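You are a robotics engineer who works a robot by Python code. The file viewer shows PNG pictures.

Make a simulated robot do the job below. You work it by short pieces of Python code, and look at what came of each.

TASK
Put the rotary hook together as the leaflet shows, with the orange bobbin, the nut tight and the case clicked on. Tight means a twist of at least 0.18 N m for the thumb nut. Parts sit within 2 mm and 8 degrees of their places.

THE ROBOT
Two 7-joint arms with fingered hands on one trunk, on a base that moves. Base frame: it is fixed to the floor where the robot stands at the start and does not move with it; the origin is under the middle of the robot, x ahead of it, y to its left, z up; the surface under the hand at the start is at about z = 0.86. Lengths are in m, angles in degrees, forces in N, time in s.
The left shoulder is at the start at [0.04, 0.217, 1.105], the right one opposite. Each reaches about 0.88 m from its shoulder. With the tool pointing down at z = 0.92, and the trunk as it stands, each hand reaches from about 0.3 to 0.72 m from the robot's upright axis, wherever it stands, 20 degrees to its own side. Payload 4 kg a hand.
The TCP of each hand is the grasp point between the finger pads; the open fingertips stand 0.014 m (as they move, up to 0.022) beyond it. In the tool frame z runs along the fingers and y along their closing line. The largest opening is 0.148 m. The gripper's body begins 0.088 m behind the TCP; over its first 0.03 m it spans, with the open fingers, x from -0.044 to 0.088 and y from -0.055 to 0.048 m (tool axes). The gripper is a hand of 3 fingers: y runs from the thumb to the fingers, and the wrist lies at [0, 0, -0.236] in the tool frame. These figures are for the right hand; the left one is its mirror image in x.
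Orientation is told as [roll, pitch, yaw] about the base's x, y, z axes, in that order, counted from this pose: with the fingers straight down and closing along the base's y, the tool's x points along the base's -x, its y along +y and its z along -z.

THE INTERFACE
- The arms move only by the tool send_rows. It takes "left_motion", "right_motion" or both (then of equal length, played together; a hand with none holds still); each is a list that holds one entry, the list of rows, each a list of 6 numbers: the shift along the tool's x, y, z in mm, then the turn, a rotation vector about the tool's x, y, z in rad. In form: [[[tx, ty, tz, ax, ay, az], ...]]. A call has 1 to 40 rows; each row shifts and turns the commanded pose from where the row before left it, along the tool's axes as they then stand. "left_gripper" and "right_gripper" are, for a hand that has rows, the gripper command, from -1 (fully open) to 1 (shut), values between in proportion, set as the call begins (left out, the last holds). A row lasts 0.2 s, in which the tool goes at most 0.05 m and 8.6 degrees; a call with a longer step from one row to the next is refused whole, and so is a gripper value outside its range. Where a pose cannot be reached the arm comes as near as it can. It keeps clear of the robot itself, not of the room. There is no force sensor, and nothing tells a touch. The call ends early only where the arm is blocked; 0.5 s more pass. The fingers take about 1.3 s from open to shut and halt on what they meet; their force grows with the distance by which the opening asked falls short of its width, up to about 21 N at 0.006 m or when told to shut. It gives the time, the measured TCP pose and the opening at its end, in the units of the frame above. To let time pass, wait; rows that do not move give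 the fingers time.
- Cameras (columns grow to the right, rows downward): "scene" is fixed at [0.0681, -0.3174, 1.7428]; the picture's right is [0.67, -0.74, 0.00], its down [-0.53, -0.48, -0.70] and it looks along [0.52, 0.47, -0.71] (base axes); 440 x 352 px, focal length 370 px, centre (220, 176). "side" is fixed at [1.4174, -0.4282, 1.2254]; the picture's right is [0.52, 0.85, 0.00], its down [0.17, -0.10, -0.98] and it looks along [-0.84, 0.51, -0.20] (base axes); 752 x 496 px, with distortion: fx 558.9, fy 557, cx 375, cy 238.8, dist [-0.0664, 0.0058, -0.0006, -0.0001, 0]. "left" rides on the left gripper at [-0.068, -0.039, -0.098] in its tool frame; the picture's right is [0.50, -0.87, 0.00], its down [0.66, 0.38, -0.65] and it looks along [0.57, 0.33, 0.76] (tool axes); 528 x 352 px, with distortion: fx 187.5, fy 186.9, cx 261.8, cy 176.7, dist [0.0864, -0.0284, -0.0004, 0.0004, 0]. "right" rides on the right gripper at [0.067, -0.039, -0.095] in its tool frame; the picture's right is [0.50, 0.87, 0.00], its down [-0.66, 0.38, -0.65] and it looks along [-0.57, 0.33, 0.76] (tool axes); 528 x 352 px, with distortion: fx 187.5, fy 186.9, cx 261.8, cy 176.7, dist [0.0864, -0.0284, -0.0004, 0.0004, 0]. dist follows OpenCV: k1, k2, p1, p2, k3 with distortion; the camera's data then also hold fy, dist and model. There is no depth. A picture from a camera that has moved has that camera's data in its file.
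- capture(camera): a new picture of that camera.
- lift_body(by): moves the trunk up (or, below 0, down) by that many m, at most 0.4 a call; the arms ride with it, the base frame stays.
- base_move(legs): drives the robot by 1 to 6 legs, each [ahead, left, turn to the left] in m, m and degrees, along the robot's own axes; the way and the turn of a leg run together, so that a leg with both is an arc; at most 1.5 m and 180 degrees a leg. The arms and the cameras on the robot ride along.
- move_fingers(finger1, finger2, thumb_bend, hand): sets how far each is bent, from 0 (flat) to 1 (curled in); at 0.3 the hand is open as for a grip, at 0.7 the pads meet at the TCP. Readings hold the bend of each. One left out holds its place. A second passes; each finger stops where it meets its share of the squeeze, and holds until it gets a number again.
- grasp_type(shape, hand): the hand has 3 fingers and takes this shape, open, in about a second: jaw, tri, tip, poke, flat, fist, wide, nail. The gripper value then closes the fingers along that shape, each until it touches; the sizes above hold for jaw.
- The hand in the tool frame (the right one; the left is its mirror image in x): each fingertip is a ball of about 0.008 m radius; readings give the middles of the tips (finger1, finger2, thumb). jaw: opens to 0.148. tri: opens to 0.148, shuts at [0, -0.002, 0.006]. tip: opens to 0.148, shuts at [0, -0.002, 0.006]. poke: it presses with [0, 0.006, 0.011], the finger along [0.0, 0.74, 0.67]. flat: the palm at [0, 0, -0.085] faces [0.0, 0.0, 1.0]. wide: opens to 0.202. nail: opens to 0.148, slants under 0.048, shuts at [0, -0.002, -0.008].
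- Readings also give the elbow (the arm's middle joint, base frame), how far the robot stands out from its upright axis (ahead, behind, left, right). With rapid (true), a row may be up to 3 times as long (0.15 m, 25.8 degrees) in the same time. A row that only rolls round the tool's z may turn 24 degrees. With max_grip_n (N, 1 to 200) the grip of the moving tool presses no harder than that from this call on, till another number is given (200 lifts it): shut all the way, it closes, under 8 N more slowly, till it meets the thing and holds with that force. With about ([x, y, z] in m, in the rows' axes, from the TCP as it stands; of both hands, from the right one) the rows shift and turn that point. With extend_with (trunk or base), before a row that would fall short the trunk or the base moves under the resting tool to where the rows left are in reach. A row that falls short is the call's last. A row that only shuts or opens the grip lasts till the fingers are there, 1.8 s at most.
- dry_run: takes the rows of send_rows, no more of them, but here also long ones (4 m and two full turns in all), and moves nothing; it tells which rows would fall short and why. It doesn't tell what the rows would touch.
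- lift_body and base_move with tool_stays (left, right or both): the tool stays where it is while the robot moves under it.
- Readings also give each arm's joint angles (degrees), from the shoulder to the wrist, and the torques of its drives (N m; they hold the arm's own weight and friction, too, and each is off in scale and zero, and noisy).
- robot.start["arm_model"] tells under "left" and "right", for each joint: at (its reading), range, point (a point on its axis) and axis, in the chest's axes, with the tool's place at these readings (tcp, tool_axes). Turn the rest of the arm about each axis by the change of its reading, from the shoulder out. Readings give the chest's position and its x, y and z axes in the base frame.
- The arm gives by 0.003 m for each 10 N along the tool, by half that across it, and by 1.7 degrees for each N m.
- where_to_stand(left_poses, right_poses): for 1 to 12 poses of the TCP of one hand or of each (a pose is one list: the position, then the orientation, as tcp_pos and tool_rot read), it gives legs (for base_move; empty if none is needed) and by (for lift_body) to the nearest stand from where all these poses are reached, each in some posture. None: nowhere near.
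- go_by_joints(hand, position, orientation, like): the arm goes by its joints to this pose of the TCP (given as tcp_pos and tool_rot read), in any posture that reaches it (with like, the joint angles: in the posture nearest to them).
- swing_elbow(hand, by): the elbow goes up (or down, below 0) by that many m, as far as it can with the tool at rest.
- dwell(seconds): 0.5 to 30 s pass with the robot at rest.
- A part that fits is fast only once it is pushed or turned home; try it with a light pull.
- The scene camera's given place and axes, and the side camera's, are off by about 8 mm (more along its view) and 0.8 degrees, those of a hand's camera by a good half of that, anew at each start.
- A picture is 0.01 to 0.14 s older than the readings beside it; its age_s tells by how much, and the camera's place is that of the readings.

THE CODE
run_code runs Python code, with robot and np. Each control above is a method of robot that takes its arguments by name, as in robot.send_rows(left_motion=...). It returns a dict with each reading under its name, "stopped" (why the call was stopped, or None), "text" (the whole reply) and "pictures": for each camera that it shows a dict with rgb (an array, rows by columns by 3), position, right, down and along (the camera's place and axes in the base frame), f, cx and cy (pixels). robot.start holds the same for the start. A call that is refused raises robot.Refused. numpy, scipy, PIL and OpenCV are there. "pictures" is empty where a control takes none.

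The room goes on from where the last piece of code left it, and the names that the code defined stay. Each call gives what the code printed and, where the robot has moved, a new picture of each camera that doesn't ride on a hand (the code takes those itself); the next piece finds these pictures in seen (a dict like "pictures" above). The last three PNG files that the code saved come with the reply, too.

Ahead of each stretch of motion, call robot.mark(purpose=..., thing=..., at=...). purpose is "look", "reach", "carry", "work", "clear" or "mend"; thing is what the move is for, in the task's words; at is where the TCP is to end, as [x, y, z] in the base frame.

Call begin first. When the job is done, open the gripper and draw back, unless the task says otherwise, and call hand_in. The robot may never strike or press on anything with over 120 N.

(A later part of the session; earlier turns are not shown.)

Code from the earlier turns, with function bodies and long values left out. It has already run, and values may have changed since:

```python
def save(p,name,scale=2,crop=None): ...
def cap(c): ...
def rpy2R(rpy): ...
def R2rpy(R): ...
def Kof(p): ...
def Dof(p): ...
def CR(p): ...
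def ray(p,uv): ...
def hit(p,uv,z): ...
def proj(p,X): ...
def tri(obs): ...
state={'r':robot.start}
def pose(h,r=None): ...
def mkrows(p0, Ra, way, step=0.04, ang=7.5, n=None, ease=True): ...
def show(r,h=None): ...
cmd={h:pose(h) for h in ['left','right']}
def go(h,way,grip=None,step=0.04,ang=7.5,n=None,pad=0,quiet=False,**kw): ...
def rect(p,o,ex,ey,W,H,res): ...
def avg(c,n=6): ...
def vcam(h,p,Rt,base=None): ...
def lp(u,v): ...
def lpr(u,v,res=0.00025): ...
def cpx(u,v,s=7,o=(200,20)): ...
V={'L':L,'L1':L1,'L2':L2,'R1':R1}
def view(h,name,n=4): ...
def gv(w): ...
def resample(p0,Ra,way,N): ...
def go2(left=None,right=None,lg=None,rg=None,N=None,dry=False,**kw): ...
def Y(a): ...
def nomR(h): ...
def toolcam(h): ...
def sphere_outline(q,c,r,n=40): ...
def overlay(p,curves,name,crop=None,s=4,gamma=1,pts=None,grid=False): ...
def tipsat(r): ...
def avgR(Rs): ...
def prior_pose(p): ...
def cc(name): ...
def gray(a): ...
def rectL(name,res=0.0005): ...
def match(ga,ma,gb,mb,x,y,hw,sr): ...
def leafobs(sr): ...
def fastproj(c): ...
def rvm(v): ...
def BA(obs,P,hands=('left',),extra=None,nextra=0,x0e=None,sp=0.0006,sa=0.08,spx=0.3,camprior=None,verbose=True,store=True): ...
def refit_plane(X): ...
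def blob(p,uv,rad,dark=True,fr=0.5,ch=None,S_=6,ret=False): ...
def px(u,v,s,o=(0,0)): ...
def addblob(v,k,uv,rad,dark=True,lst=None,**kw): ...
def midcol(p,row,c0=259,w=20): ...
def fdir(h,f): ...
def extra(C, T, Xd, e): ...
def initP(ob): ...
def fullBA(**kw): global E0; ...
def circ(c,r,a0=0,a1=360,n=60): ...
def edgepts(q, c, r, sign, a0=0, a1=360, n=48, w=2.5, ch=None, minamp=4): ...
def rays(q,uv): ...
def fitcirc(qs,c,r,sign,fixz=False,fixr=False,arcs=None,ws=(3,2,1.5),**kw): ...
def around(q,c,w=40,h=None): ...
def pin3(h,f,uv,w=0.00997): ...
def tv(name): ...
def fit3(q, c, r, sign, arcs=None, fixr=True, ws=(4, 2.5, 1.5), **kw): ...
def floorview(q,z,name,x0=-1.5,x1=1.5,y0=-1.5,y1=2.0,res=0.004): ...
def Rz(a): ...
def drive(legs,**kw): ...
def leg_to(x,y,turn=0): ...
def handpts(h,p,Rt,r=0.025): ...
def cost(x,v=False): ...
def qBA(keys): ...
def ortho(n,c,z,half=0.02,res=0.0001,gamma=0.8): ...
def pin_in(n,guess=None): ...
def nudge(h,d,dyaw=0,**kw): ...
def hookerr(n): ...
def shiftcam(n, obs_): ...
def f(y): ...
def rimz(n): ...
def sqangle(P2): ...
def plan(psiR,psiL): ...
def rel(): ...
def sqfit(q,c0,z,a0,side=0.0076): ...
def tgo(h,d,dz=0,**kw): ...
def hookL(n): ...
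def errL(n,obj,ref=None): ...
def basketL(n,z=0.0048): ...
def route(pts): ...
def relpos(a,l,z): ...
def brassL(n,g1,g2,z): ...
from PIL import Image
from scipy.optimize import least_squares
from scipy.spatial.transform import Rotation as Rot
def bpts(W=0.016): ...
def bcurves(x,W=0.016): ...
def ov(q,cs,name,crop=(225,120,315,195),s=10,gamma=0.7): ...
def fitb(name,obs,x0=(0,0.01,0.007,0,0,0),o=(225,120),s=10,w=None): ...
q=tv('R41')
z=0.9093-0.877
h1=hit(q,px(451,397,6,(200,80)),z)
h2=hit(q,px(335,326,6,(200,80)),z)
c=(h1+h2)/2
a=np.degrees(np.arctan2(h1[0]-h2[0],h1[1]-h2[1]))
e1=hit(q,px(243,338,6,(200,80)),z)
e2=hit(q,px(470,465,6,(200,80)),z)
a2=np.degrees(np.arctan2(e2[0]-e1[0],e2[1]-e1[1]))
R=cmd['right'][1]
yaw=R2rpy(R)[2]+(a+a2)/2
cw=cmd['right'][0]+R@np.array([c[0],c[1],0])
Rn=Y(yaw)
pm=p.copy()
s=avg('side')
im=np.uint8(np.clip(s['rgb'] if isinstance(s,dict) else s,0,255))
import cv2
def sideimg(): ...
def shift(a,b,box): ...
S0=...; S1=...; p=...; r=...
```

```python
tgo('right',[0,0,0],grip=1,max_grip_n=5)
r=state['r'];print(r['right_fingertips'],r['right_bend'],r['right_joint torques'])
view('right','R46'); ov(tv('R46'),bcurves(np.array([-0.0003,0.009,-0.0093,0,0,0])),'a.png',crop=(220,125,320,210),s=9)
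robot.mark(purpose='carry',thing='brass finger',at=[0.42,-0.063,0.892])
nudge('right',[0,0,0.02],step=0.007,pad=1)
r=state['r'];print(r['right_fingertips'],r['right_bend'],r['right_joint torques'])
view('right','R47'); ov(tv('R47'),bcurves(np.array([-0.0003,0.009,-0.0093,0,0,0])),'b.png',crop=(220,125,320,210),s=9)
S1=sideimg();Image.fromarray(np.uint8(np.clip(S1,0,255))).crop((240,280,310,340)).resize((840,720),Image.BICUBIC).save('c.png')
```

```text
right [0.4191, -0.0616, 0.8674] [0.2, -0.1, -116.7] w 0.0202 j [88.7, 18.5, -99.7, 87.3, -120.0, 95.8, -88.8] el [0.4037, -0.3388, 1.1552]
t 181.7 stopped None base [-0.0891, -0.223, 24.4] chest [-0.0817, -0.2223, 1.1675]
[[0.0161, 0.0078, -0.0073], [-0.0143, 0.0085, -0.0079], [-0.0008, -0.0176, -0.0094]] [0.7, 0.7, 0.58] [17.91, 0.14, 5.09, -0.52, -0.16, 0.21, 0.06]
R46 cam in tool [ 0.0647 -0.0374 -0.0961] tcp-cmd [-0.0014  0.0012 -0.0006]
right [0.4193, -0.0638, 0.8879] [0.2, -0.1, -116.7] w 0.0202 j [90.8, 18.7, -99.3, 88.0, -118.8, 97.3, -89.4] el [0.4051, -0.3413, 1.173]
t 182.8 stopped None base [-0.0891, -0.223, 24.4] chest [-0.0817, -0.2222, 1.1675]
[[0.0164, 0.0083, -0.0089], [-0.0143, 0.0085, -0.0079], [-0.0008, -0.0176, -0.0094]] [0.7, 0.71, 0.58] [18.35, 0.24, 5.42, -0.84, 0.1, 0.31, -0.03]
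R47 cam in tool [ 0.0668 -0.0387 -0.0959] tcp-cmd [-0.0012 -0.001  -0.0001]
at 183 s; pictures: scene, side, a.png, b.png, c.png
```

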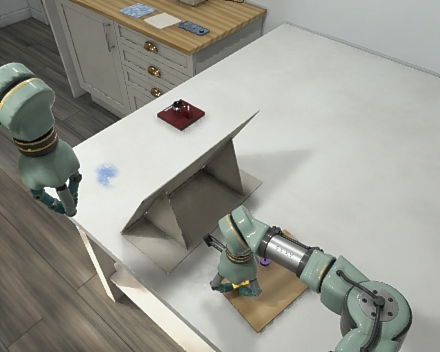

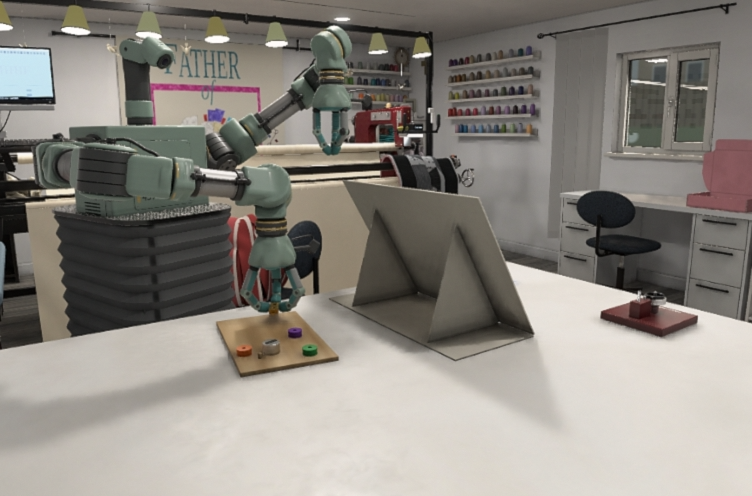

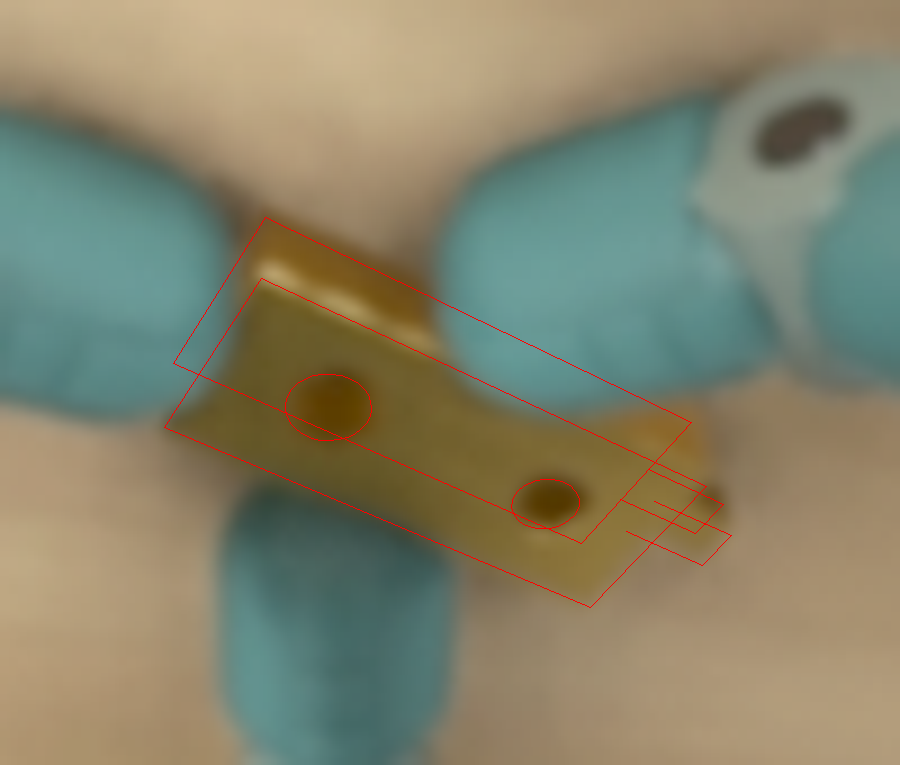

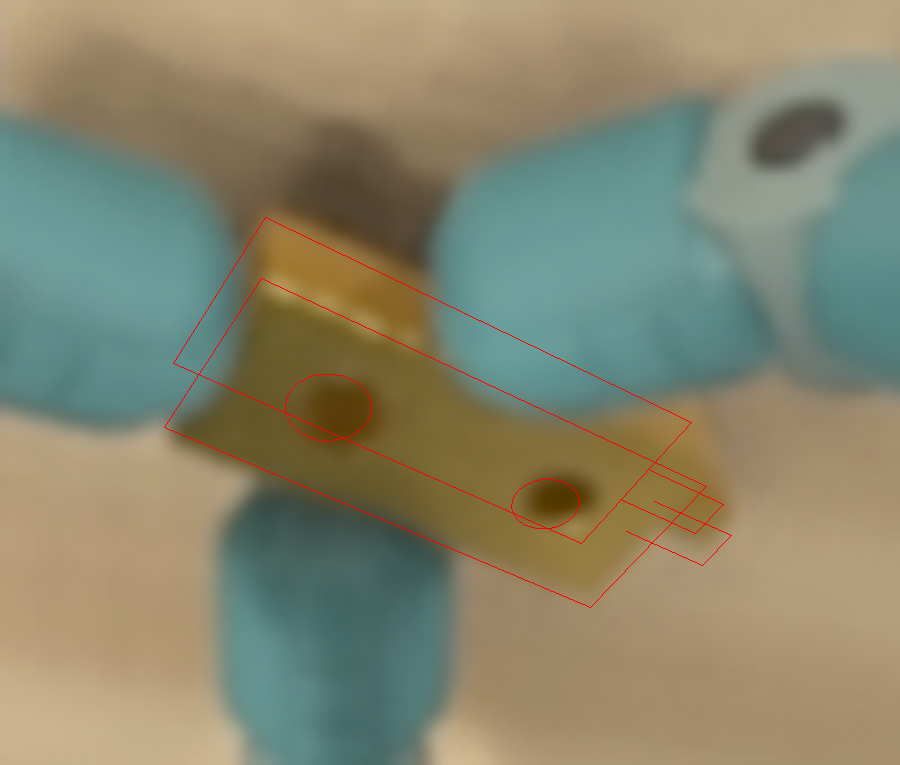

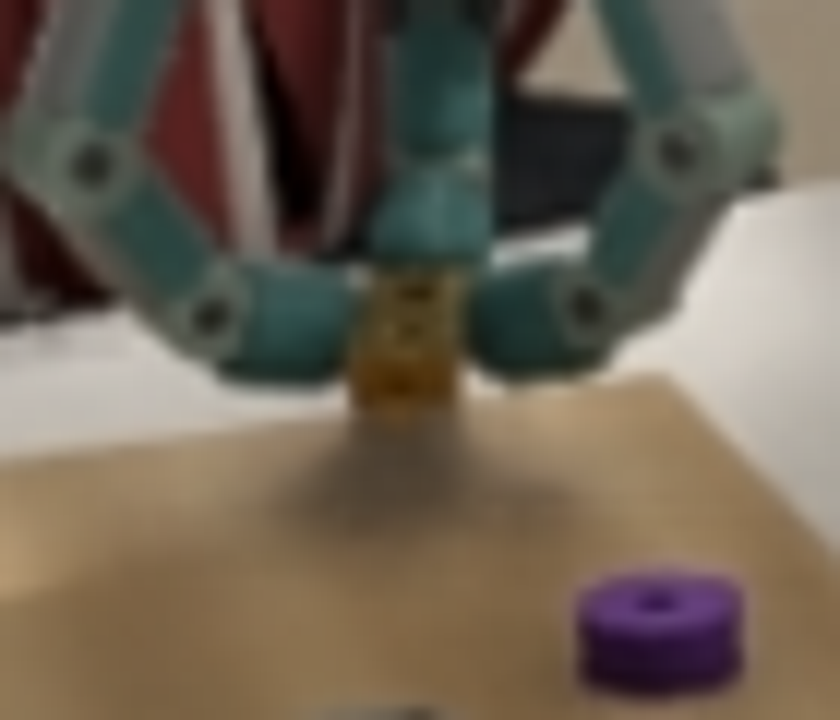

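```python
pr=relpos(0.43,-0.245,1.19)
robot.mark(purpose='carry',thing='brass finger',at=[float(x) for x in pr])
go('right',[(np.array([0.42,-0.07,0.94]),Y(235)),(np.array([0.415,-0.15,1.08]),Y(175)),(pr,Y(110))],step=0.03,ang=8)
r=state['r'];print(r['right_fingertips'],r['right_bend'],r['left_fingertips'])
view('right','R48'); ov(tv('R48'),bcurves(np.array([-0.0003,0.009,-0.0093,0,0,0])),'b.png',crop=(220,125,320,210),s=9)
view('left','L72'); save(tv('L72'),'a.png',6,(200,90,330,200))
print(route([(-0.10,0.69,0),(0.125,1.025,-69.2),(0.63,1.05,-69.2)]))
```

```text
right [0.4031, -0.268, 1.1892] [0.1, 0.1, 110.0] w 0.0205 j [120.9, 44.7, -85.0, 100.4, -119.7, 144.8, 8.8] el [0.3573, -0.5206, 1.3131]
t 187.8 stopped None base [-0.0891, -0.223, 24.4] chest [-0.0811, -0.2232, 1.1674]
[[0.0164, 0.0083, -0.0089], [-0.0146, 0.0084, -0.0099], [0.0003, -0.0171, -0.0091]] [0.7, 0.71, 0.58] [[-0.0063, 0.0038, 0.0071], [0.0056, 0.0046, 0.0073], [0.0004, -0.0064, 0.0059]]
R48 cam in tool [ 0.0683 -0.0393 -0.0974] tcp-cmd [-0.0006  0.0005 -0.0008]
L72 cam in tool [-0.0693 -0.0399 -0.0984] tcp-cmd [-0.001   0.0019 -0.0007]
[[0.18367047677905454, 0.9014808039690199, -24.4], [-0.005340708552552323, 0.4291260408919673, -69.2], [0.15595837410620866, 0.4809646406401908, 0.0]]
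at 188 s; pictures: scene, side, b.png, a.png
```

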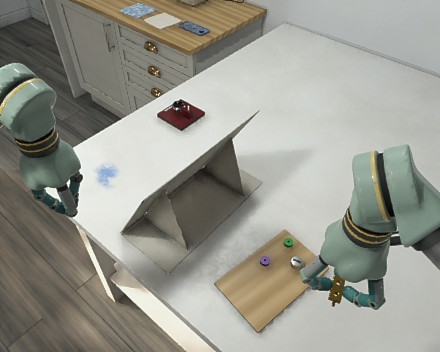

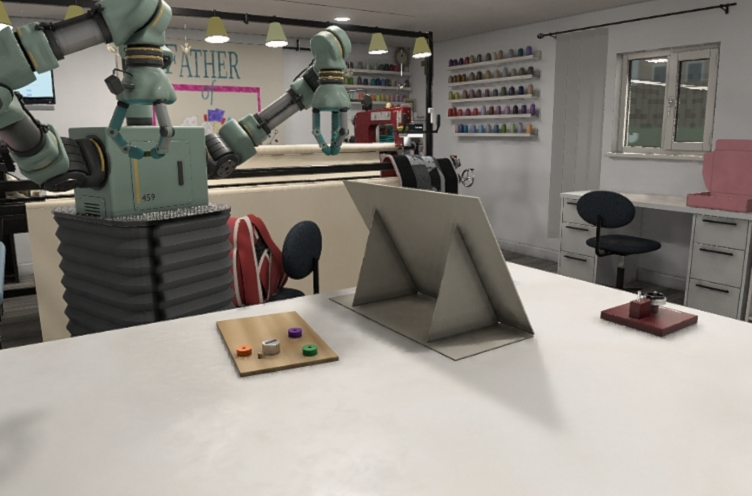

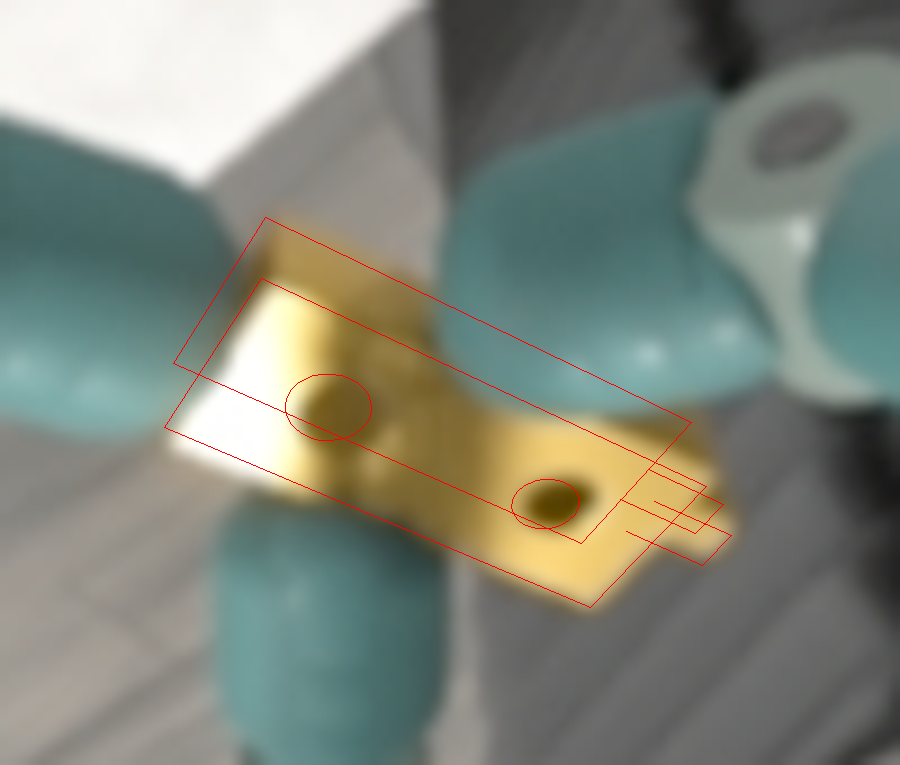

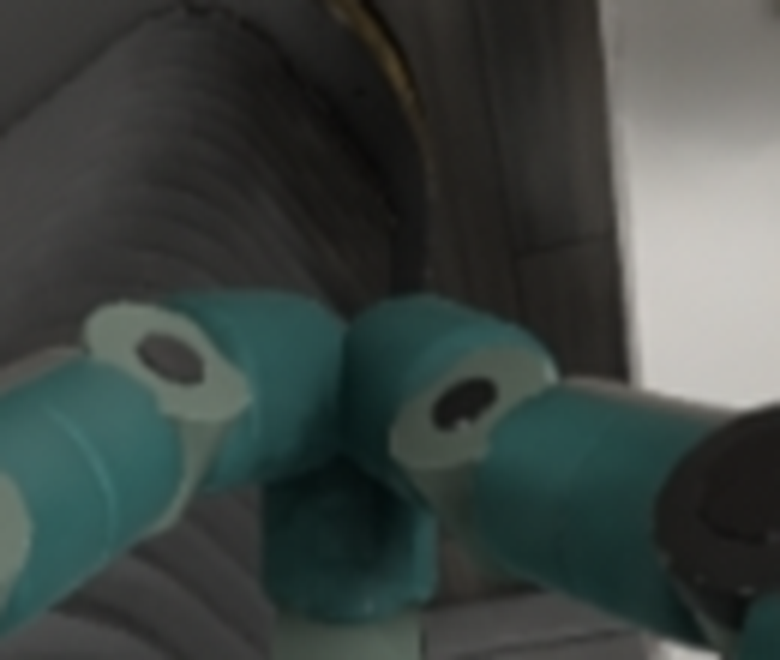

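```python
def full(q,name,s=2,gamma=0.6):
    im=np.clip(q['rgb'],0,255)/255.
    Image.fromarray(np.uint8(255*im**gamma)).resize((im.shape[1]*s,im.shape[0]*s),Image.BICUBIC).save(name)
full(V['L72'],'a.png',3); full(V['R48'],'b.png',3)
sc=avg('scene'); full(sc if isinstance(sc,dict) else dict(rgb=sc),'c.png',3,0.8)
```

```text
at 188 s; pictures: a.png, b.png, c.png
```

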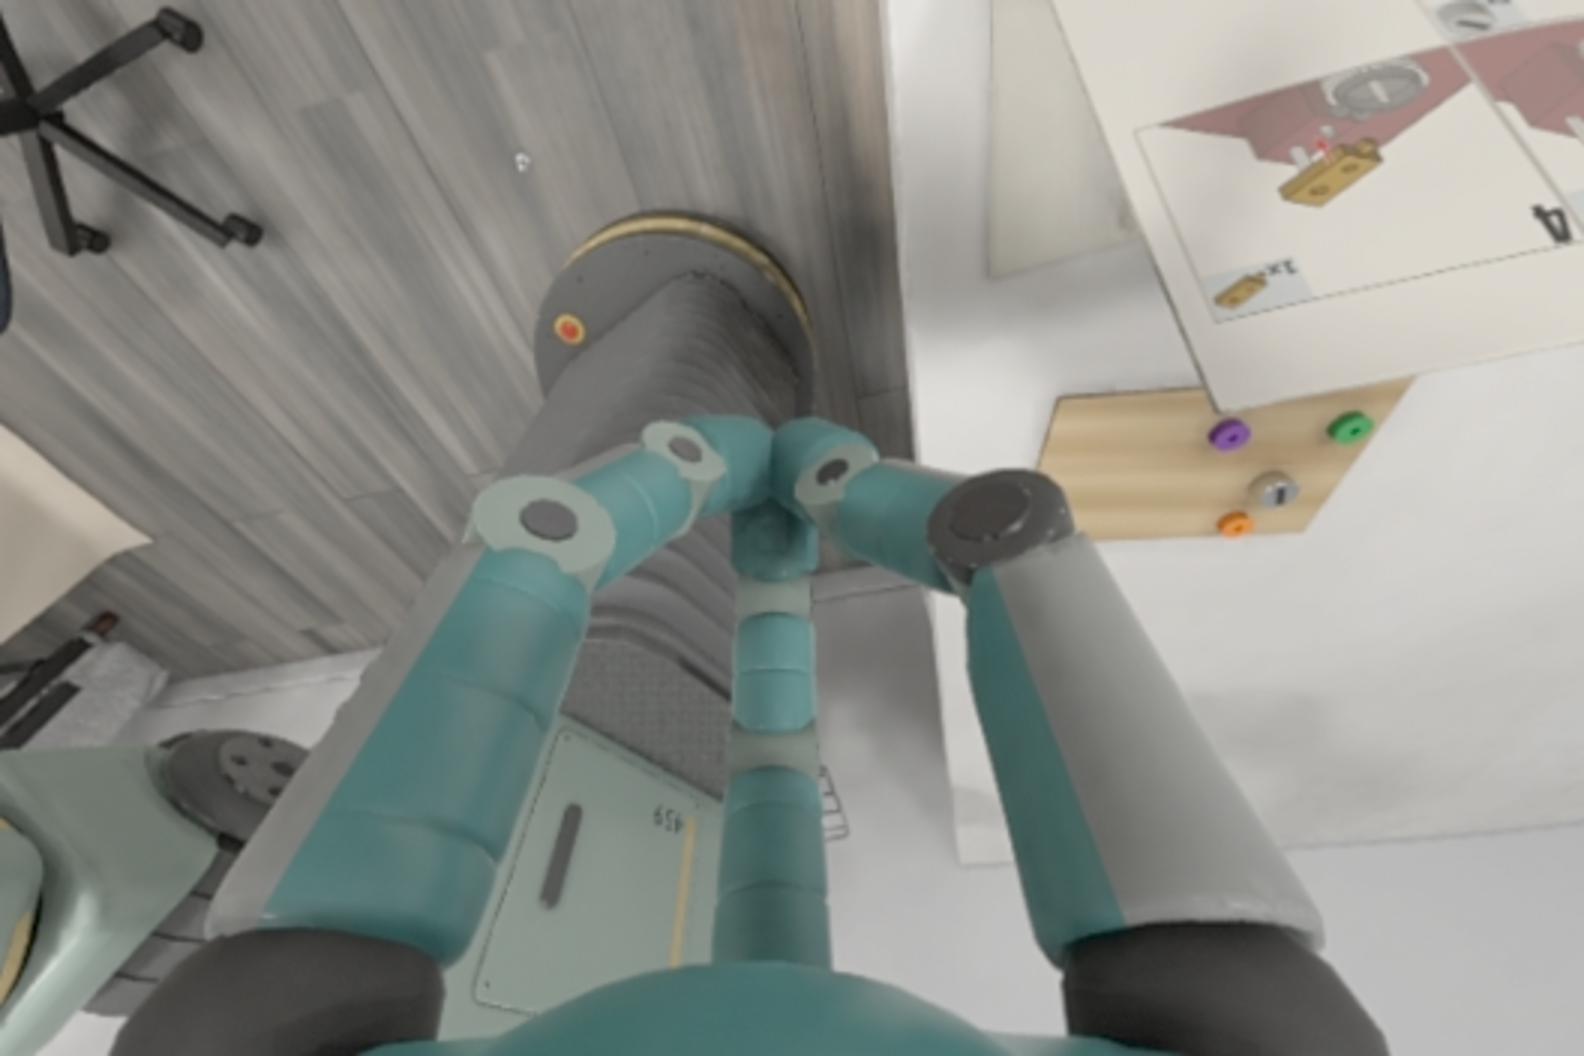

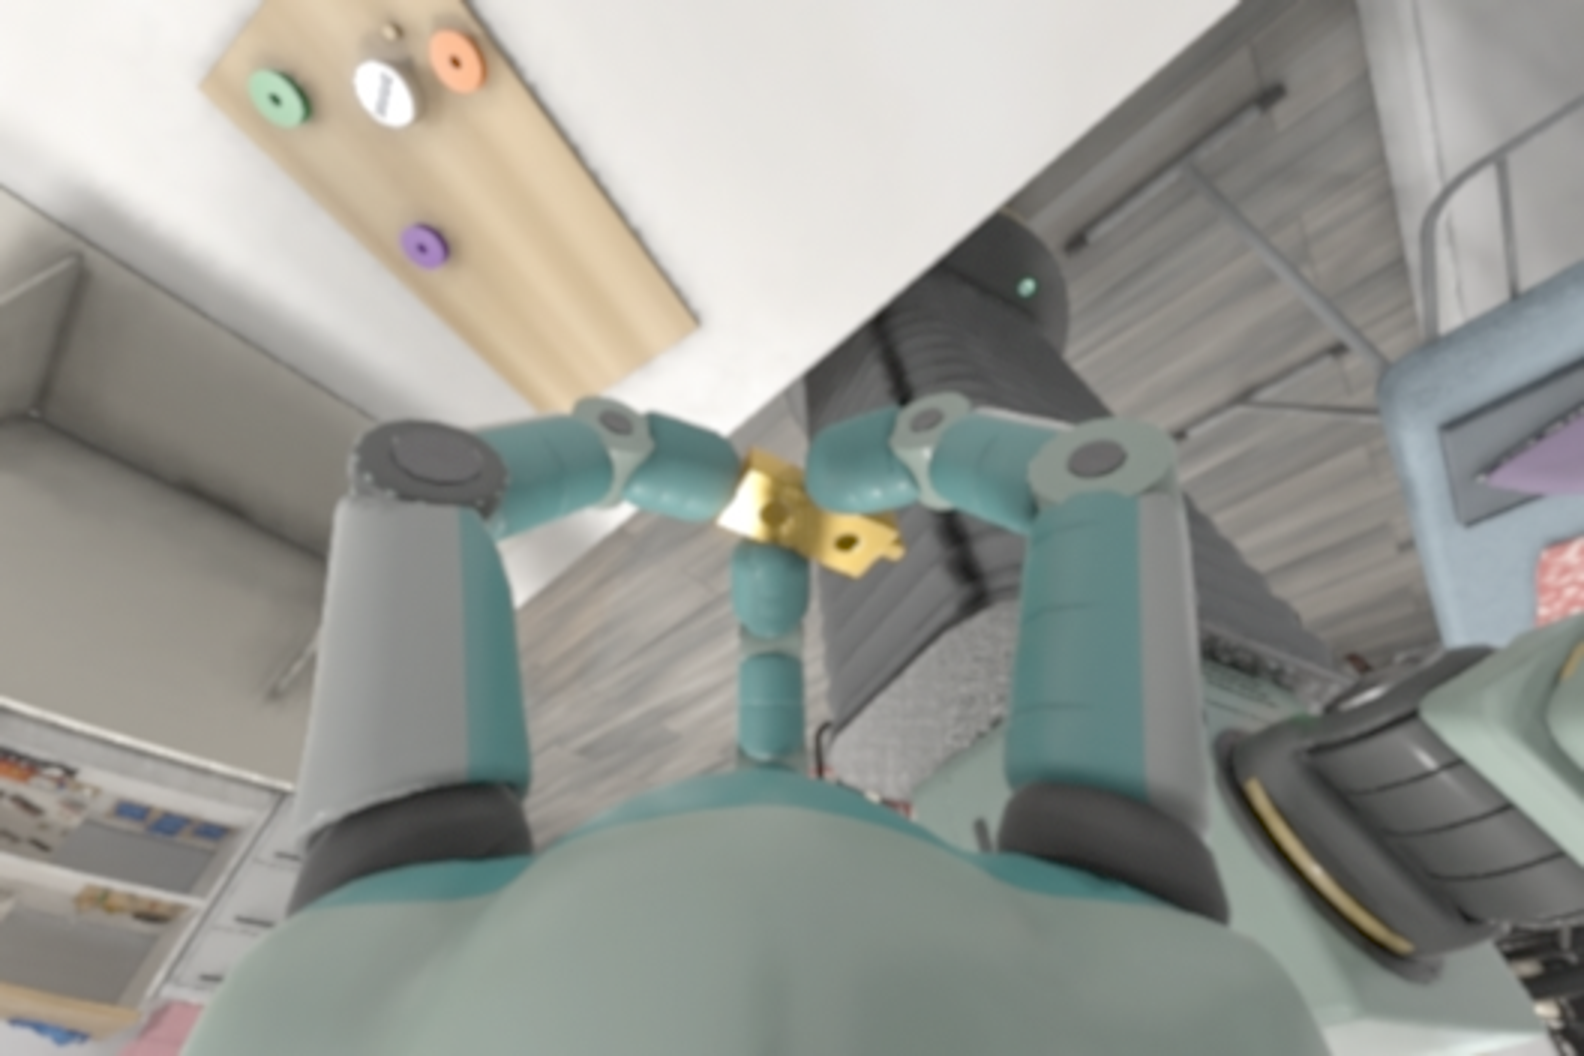

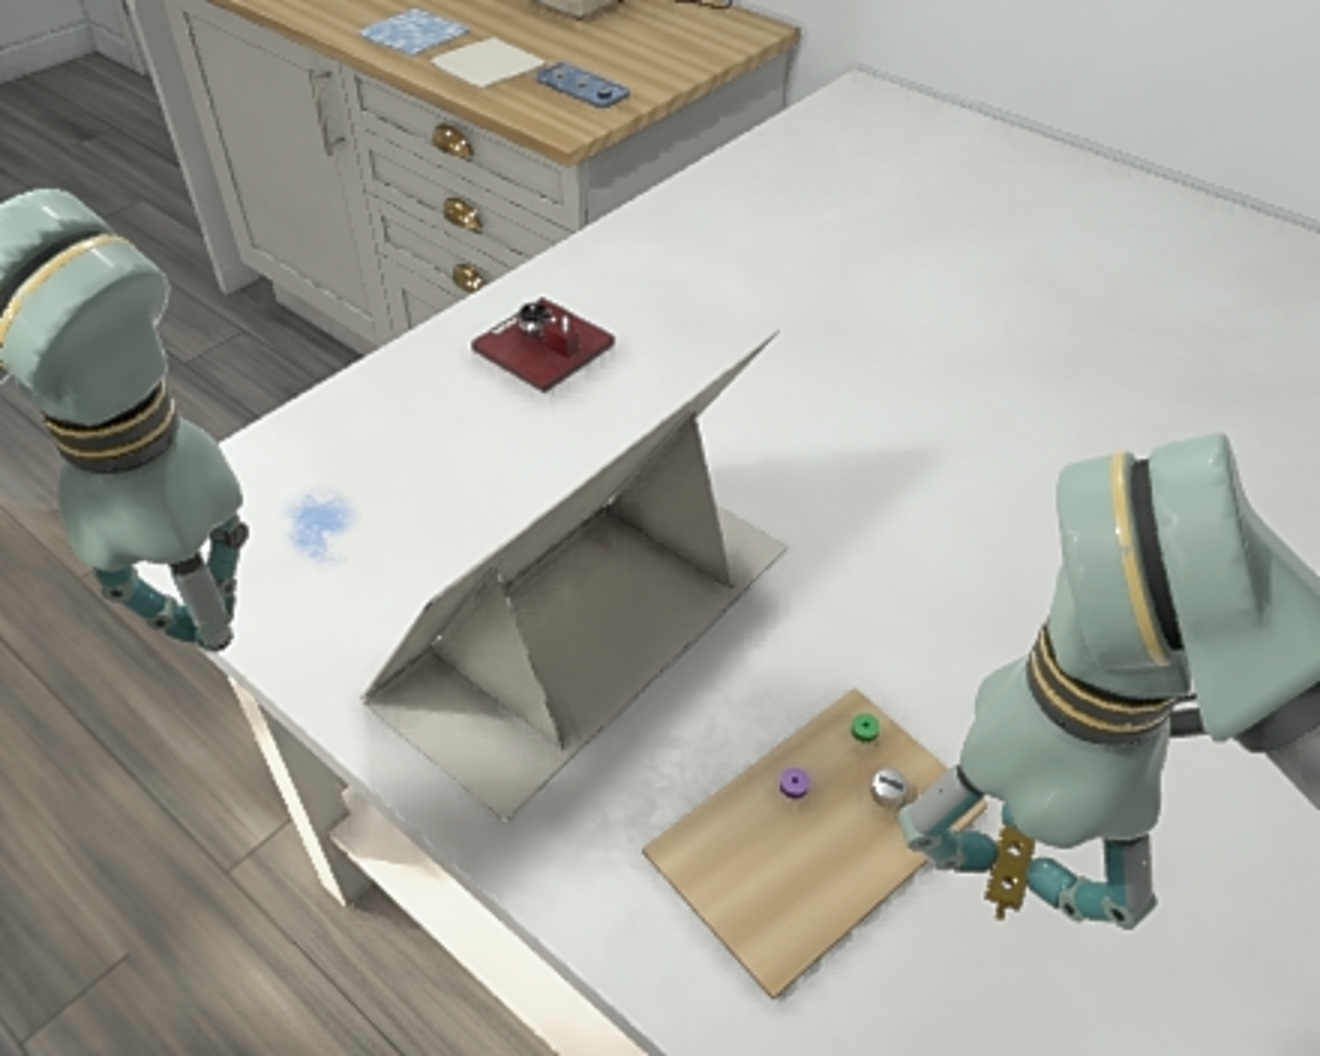

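```python
q=cc('L72')
save(q,'a.png',16,(154,34,194,74))
uv=px(522,161,3,(0,0)); nf=hit(q,uv,0.012); print(nf)
for nm,u in dict(c1=(243,235),c2=(92,243),c3=(180,35),ctr=(30,112)).items():
    print(nm,hit(q,px(*u,3,(0,0)),0.03))
for yaw in (0,90,180,270):
  for z in (0.018,0.004):
    try:
        r=robot.where_to_stand(left_poses=[[float(nf[0]),float(nf[1]),z,0,0,yaw]])
        print(yaw,z,r['text'] if isinstance(r,dict) else r)
    except Exception as e: print(e)
```

```text
[-0.2918  0.1509  0.012 ]
c1 [-0.8691  0.1265  0.03  ]
c2 [-1.1638  0.1647  0.03  ]
c3 [-0.737   0.4025  0.03  ]
ctr [-1.0796  0.3684  0.03  ]
0 0.018 legs: None
by: None
0 0.004 legs: None
by: None
90 0.018 legs: None
by: None
90 0.004 legs: None
by: None
180 0.018 legs: None
by: None
180 0.004 legs: None
by: None
270 0.018 legs: None
by: None
270 0.004 legs: None
by: None
at 188 s; pictures: scene, side, a.png
```

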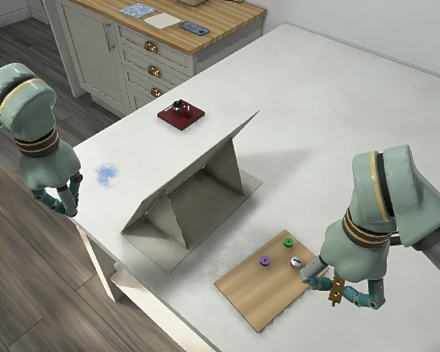

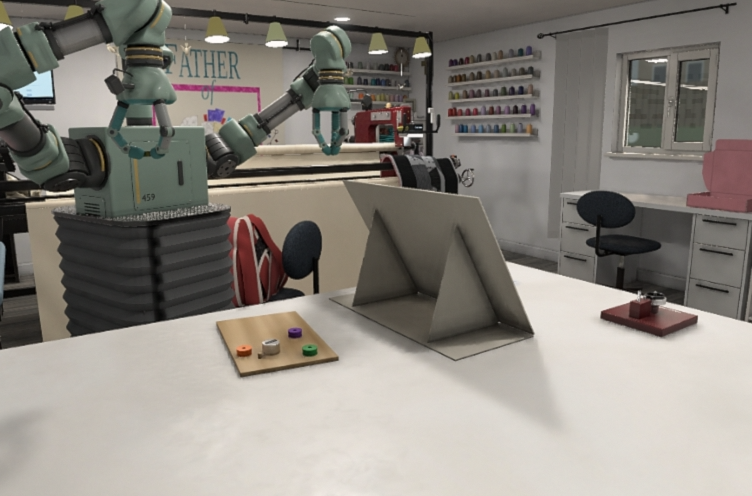

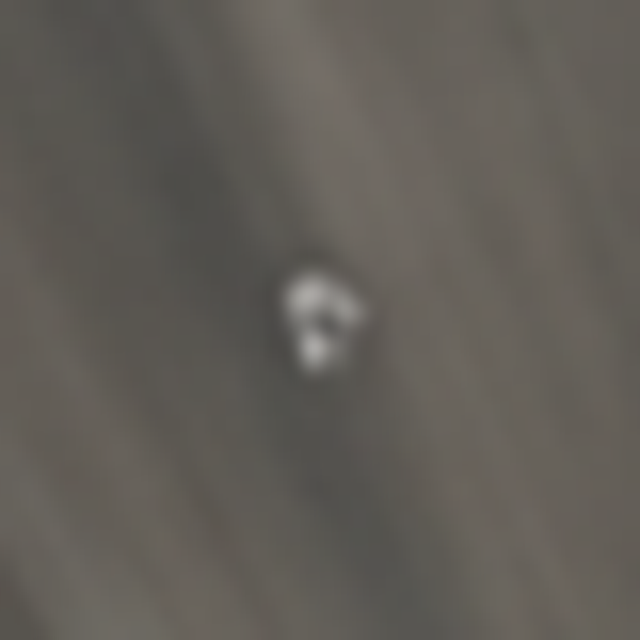

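```python
AM=robot.start['arm_model']
def fk(h,qd,frames=False):
    m=AM[h]; T=np.eye(4); pts=[]
    for i in range(7):
        a=np.array(m['axis'][i]); a=a/np.linalg.norm(a); p=np.array(m['point'][i])
        pts.append(T[:3,:3]@p+T[:3,3])
        Rm=Rot.from_rotvec(a*np.radians(qd[i]-m['at'][i])).as_matrix()
        Ti=np.eye(4); Ti[:3,:3]=Rm; Ti[:3,3]=p-Rm@p
        T=T@Ti
    tcp=T[:3,:3]@np.array(m['tcp'])+T[:3,3]; Rt=T[:3,:3]@np.array(m['tool_axes']).T
    return (tcp,Rt,np.array(pts)) if frames else (tcp,Rt)
r=state['r']
C=np.array(r['chest position']); CA=np.array(r['chest axes']).T
t,Rt=fk('left',r['left_joint angles']); print(CA@t+C,r['left_tcp_pos'],R2rpy(CA@Rt))
print(r['trunk travel left (down, up)'],C)
for z in (0.3,0.2,0.15,0.1,0.07,0.05,0.03):
    out=[]
    for tilt in (0,15,25):
        az=np.radians(114.4)
        ax=np.array([np.sin(az),-np.cos(az),0])
        Rm=Rot.from_rotvec(ax*np.radians(tilt)).as_matrix()@Y(110)
        rr=robot.where_to_stand(left_poses=[[float(nf[0]),float(nf[1]),z]+[float(x) for x in R2rpy(Rm)]])
        out.append((tilt,np.round(Rm[:,2],2).tolist(),rr.get('legs'),rr.get('by')))
    print(z,out)
```

```text
[0.1969 0.1773 1.1927] [0.2003, 0.1797, 1.1893] [ -0.205    0.2371 109.7531]
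[-0.34, 0.165] [-0.0811 -0.2232  1.1674]
0.3 [(0, [0.0, 0.0, -1.0], [], -0.2), (15, [-0.11, 0.24, -0.97], [], -0.2), (25, [-0.17, 0.38, -0.91], [], -0.2)]
0.2 [(0, [0.0, 0.0, -1.0], [], -0.3), (15, [-0.11, 0.24, -0.97], [], -0.3), (25, [-0.17, 0.38, -0.91], [], -0.3)]
0.15 [(0, [0.0, 0.0, -1.0], [[0.0, 0.075, 0.0]], -0.3), (15, [-0.11, 0.24, -0.97], [], -0.3), (25, [-0.17, 0.38, -0.91], [], -0.3)]
0.1 [(0, [0.0, 0.0, -1.0], [[-0.075, 0.075, 0.0]], -0.3), (15, [-0.11, 0.24, -0.97], [[-0.075, 0.075, 0.0]], -0.3), (25, [-0.17, 0.38, -0.91], [], -0.3)]
0.07 [(0, [0.0, 0.0, -1.0], [[-0.075, 0.075, 0.0]], -0.3), (15, [-0.11, 0.24, -0.97], [], -0.3), (25, [-0.17, 0.38, -0.91], [], -0.3)]
0.05 [(0, [0.0, 0.0, -1.0], [[-0.075, 0.075, 0.0]], -0.3), (15, [-0.11, 0.24, -0.97], [[-0.075, 0.0, 0.0]], -0.3), (25, [-0.17, 0.38, -0.91], [[-0.225, 0.075, 0.0], [0.0, 0.0, -30.0]], -0.3)]
0.03 [(0, [0.0, 0.0, -1.0], [[0.225, 0.225, 0.0], [0.0, 0.0, 60.0]], -0.3), (15, [-0.11, 0.24, -0.97], None, None), (25, [-0.17, 0.38, -0.91], None, None)]
at 188 s; pictures: scene, side
```

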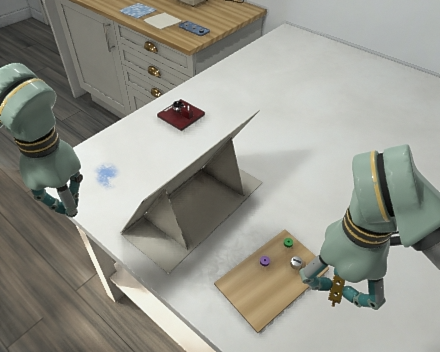

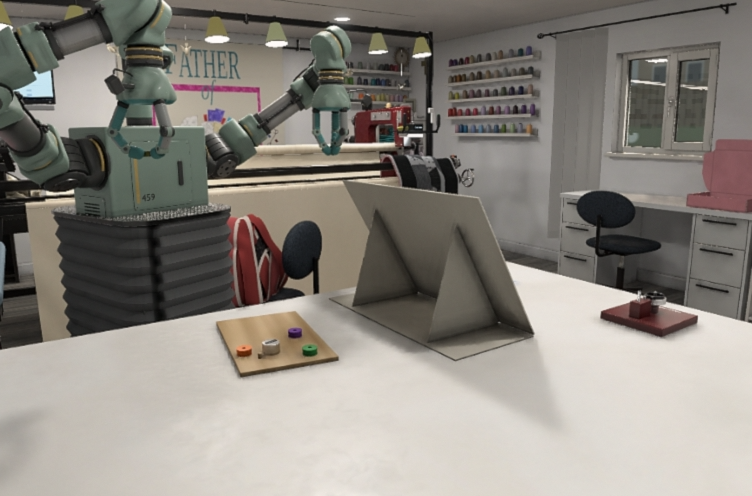

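```python
q=cc('L72')
for nm,u in dict(cream=(150,540),cream2=(0,425),foot=(110,622),grey=(165,680)).items():
    print(nm,[np.round(hit(q,px(*u,3,(0,0)),z),2).tolist() for z in (0,0.4,0.8)])
q=cc('R48')
for nm,u in dict(f1=(1070,245),f2=(1280,92),f3=(1178,435),f4=(1345,348),f5=(1400,547)).items():
    print(nm,np.round(hit(q,px(*u,3,(0,0)),0.02),2))
for nm,u in dict(b1=(1385,380),b2=(1450,640),b3=(1580,260),rest=(1430,220)).items():
    print(nm,[np.round(hit(q,px(*u,3,(0,0)),z),2).tolist() for z in (0.8,0.9)])
from scipy.optimize import minimize
def ik(h,p,Rm,q0,w=1e-4):
    rg=np.array(AM[h]['range'])
    def f(qd):
        t,Rt=fk(h,qd)
        return np.r_[(t-p)*1000,Rot.from_matrix(Rt@Rm.T).as_rotvec()*300,(qd-q0)*0.01]
    S=least_squares(f,np.clip(q0,rg[:,0]+3,rg[:,1]-3),bounds=(rg[:,0]+2,rg[:,1]-2))
    return S.x,np.linalg.norm(S.fun[:6])
for rel in [(0.09,0.365),(0.05,0.37),(0.13,0.36)]:
  for yaw in (30,120,210):
    qs,e=ik('left',np.array([rel[0],rel[1],0.0-0.828]),Y(yaw),np.array([10,15,-60,25,-60,0,0.]))
    print(rel,yaw,np.round(qs),round(e,1),np.round(fk('left',qs,True)[2][3],3))
```

```text
cream [[-1.78, -0.54, 0.0], [-1.16, -0.29, 0.4], [-0.54, -0.04, 0.8]]
cream2 [[-1.8, -0.15, 0.0], [-1.18, -0.02, 0.4], [-0.55, 0.1, 0.8]]
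foot [[-2.21, -0.82, 0.0], [-1.45, -0.48, 0.4], [-0.7, -0.15, 0.8]]
grey [[-2.31, -1.12, 0.0], [-1.53, -0.7, 0.4], [-0.74, -0.27, 0.8]]
f1 [-0.18 -0.56  0.02]
f2 [-0.18 -0.93  0.02]
f3 [-0.8  -0.6   0.02]
f4 [-0.8  -0.95  0.02]
f5 [-1.63 -0.97  0.02]
b1 [[-0.09, -0.59, 0.8], [0.02, -0.53, 0.9]]
b2 [[-0.6, -0.61, 0.8], [-0.39, -0.55, 0.9]]
b3 [[-0.06, -0.72, 0.8], [0.04, -0.64, 0.9]]
rest [[0.05, -0.63, 0.8], [0.13, -0.57, 0.9]]
(0.09, 0.365) 30 [  -2.   33.  -71.   47. -153.   20.  -22.] 0.0 [ 0.037  0.393 -0.319]
(0.09, 0.365) 120 [ -10.   29.  -43.   47. -152.   27.   39.] 0.0 [ 0.     0.373 -0.328]
(0.09, 0.365) 210 [  8.  34. -97.  47.  21. -15.  23.] 0.0 [ 0.075  0.397 -0.315]
(0.05, 0.37) 30 [  -9.   33.  -61.   48. -158.   19.  -25.] 0.0 [ 0.002  0.393 -0.318]
(0.05, 0.37) 120 [ -16.   27.  -35.   48. -153.   25.   34.] 0.0 [-0.032  0.368 -0.325]
(0.05, 0.37) 210 [  1.  35. -89.  48.  11. -15.  25.] 0.0 [ 0.041  0.401 -0.315]
(0.13, 0.36) 30 [   6.   33.  -81.   45. -146.   20.  -21.] 0.0 [ 0.074  0.388 -0.32 ]
(0.13, 0.36) 120 [  -3.   29.  -53.   45. -148.   28.   43.] 0.0 [ 0.037  0.374 -0.329]
(0.13, 0.36) 210 [  15.   32. -109.   45.   29.  -13.   23.] 0.0 [ 0.112  0.385 -0.315]
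at 188 s; pictures: none, as the robot has not moved
```

```python
robot.mark(purpose='mend',thing='thumb nut',at=[float(nf[0]),float(nf[1]),0.02])
drive(route([(-0.205,-0.218,30)]))
r=robot.lift_body(by=-0.09,tool_stays='right'); state['r']=r
print(r['stopped'],r['right_tcp_pos'],r['right_elbow'],r['right_joint angles'],r['left_tcp_pos'],r['left_elbow'],r['trunk travel left (down, up)'],r['chest position'])
```

```text
left [0.0448, 0.211, 1.1881] [0.1, 0.3, 115.3] w 0.0 j [139.6, 43.7, -113.6, 99.9, -94.7, 119.5, 5.8] el [-0.2255, 0.2847, 1.3767]
right [0.2897, -0.2146, 1.1886] [0.3, 0.1, 115.6] w 0.0202 j [120.8, 44.5, -85.0, 100.2, -119.7, 144.7, 8.8] el [0.2657, -0.4718, 1.3132]
t 189.8 stopped None base [-0.2011, -0.2208, 30.1] chest [-0.1948, -0.2183, 1.1665]
None [0.2878, -0.2152, 1.1906] [0.2299, -0.4569, 1.2937] [135.8, 38.3, -95.9, 84.9, -119.0, 153.1, -7.4] [0.0438, 0.2103, 1.1002] [-0.2253, 0.2846, 1.2868] [-0.248, 0.257] [-0.1986, -0.2193, 1.0784]
at 192 s; pictures: scene, side
```

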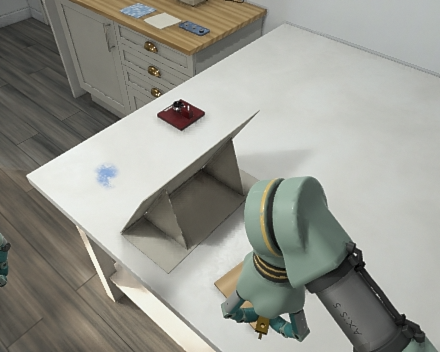

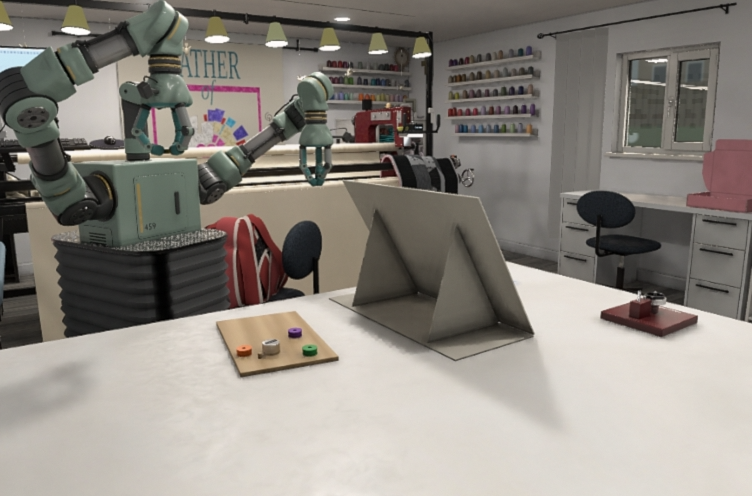

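```python
r=robot.lift_body(by=-0.243); state['r']=r
print(r['stopped'],r['right_tcp_pos'],r['right_elbow'],r['left_tcp_pos'],r['left_elbow'],r['trunk travel left (down, up)'],r['chest position'])
for h in ('left','right'):
    cmd[h]=(np.array(r[h+'_tcp_pos']),Y(r[h+'_tool_rot'][2]))
view('left','L73'); full(V['L73'],'a.png',3)
print(proj(cc('L73'),nf[None])*3)
```

```text
None [0.2898, -0.2151, 0.9476] [0.2289, -0.4569, 1.0538] [0.0445, 0.2091, 0.859] [-0.2234, 0.2835, 1.0444] [-0.005, 0.5] [-0.1994, -0.219, 0.8361]
L73 cam in tool [-0.0703 -0.0397 -0.0968] tcp-cmd [0. 0. 0.]
[[543.3666 177.1796]]
at 195 s; pictures: scene, side, a.png
```

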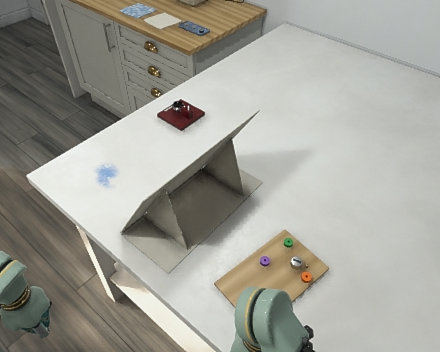

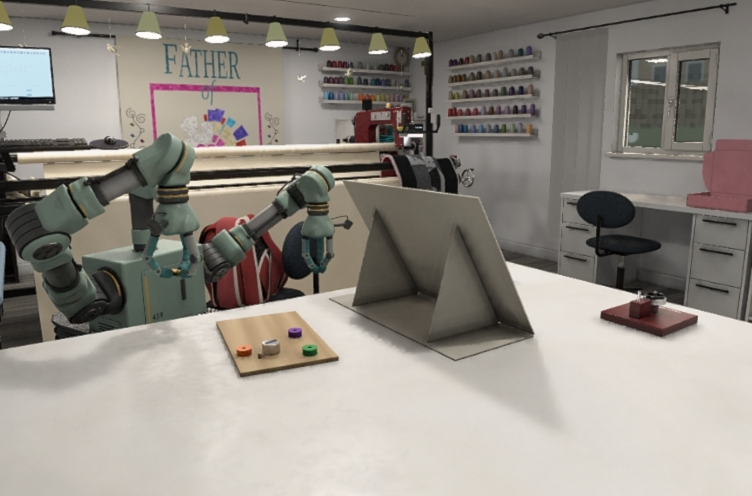

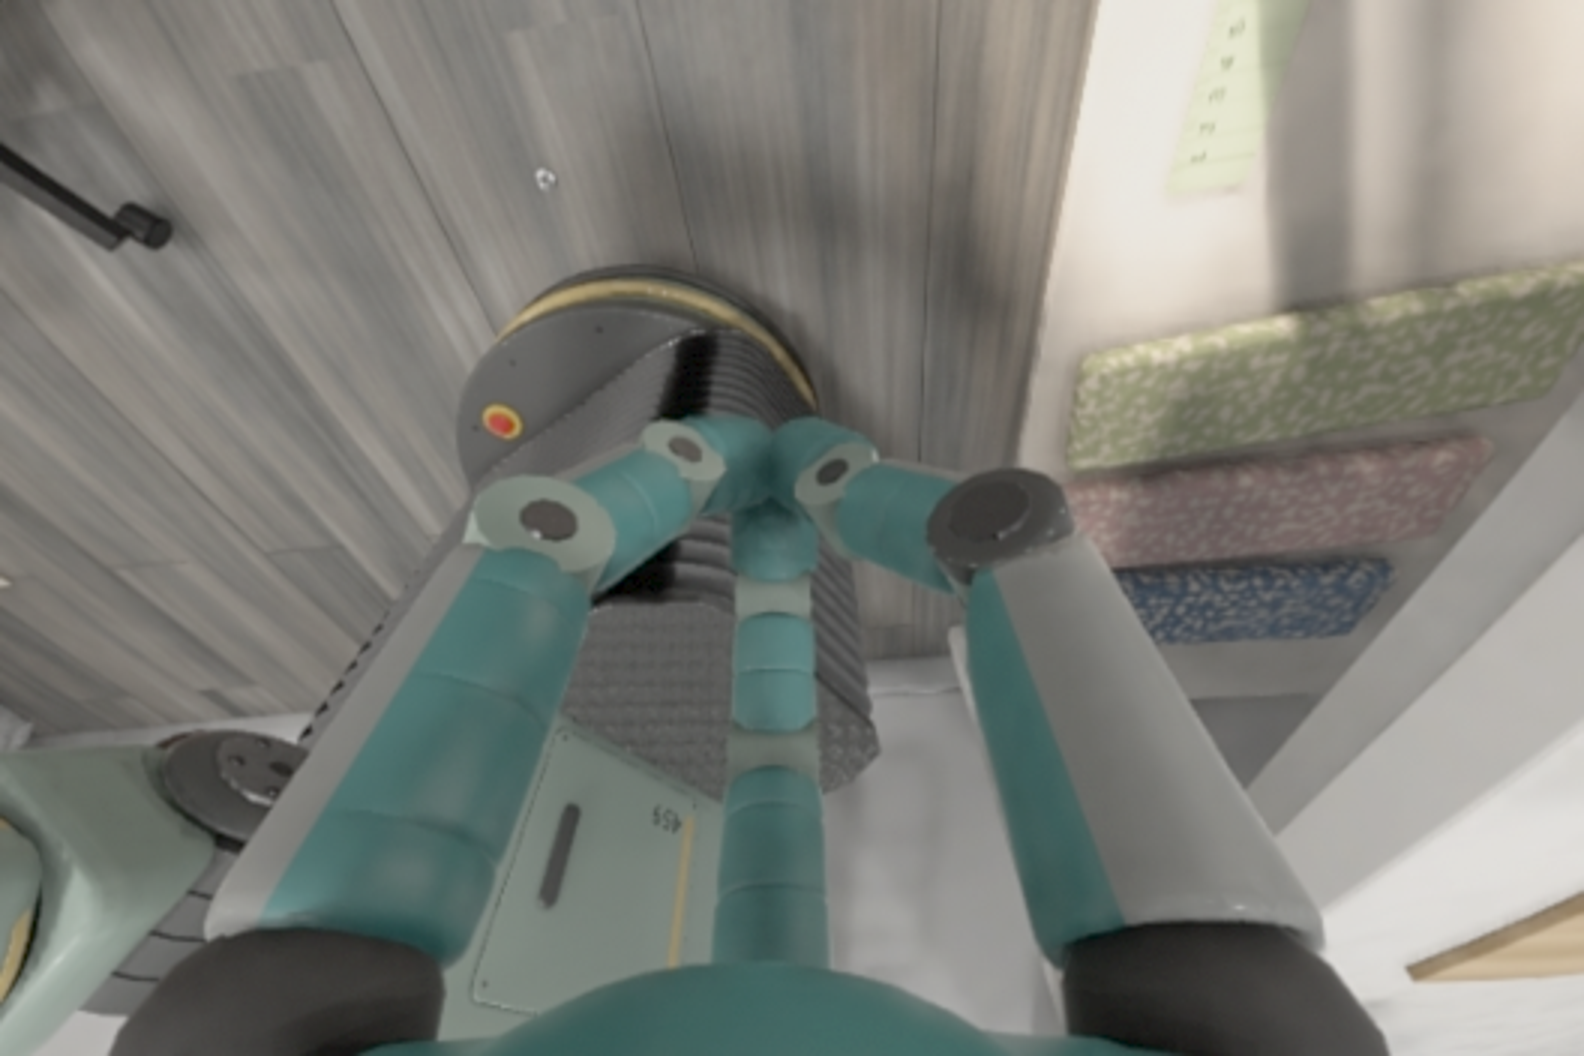

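```python
nf=hit(cc('L73'),px(545,179,3,(0,0)),0.012); print(nf)
W=[(np.array([-0.05,0.235,0.65]),Y(115)),(np.array([-0.19,0.225,0.38]),Y(113)),(np.array([nf[0]+0.01,nf[1]+0.015,0.16]),Y(110)),(np.array([nf[0],nf[1],0.07]),Y(110))]
go2(left=W,N=24,dry=True)
go2(left=W+[(np.array([nf[0],nf[1],0.0]),Y(110))],N=26,dry=True)
```

```text
[-0.2913  0.1499  0.012 ]
24 left hand would fall short: row 19, 20, 21, 22 (row 19: joint 5 at its end (1 is at the shoulder); short by 0.026 m and 0.0 degrees; another posture of the arm reaches the last pose; with extend_with the robot looks for a place from which the rows are in reach)
left fingertips at the last pose, as now bent (base frame): [[-0.296, 0.152, 0.061], [-0.292, 0.141, 0.061], [-0.285, 0.15, 0.062]]
26 left hand would fall short: row 19, 20, 21, 22 (row 19: joint 5 at its end (1 is at the shoulder); short by 0.025 m and 0.0 degrees; another posture of the arm reaches the last pose; with extend_with the robot looks for a place from which the rows are in reach)
left fingertips at the last pose, as now bent (base frame): [[-0.296, 0.152, -0.009], [-0.292, 0.141, -0.009], [-0.285, 0.15, -0.008]]
at 195 s; pictures: scene, side
```

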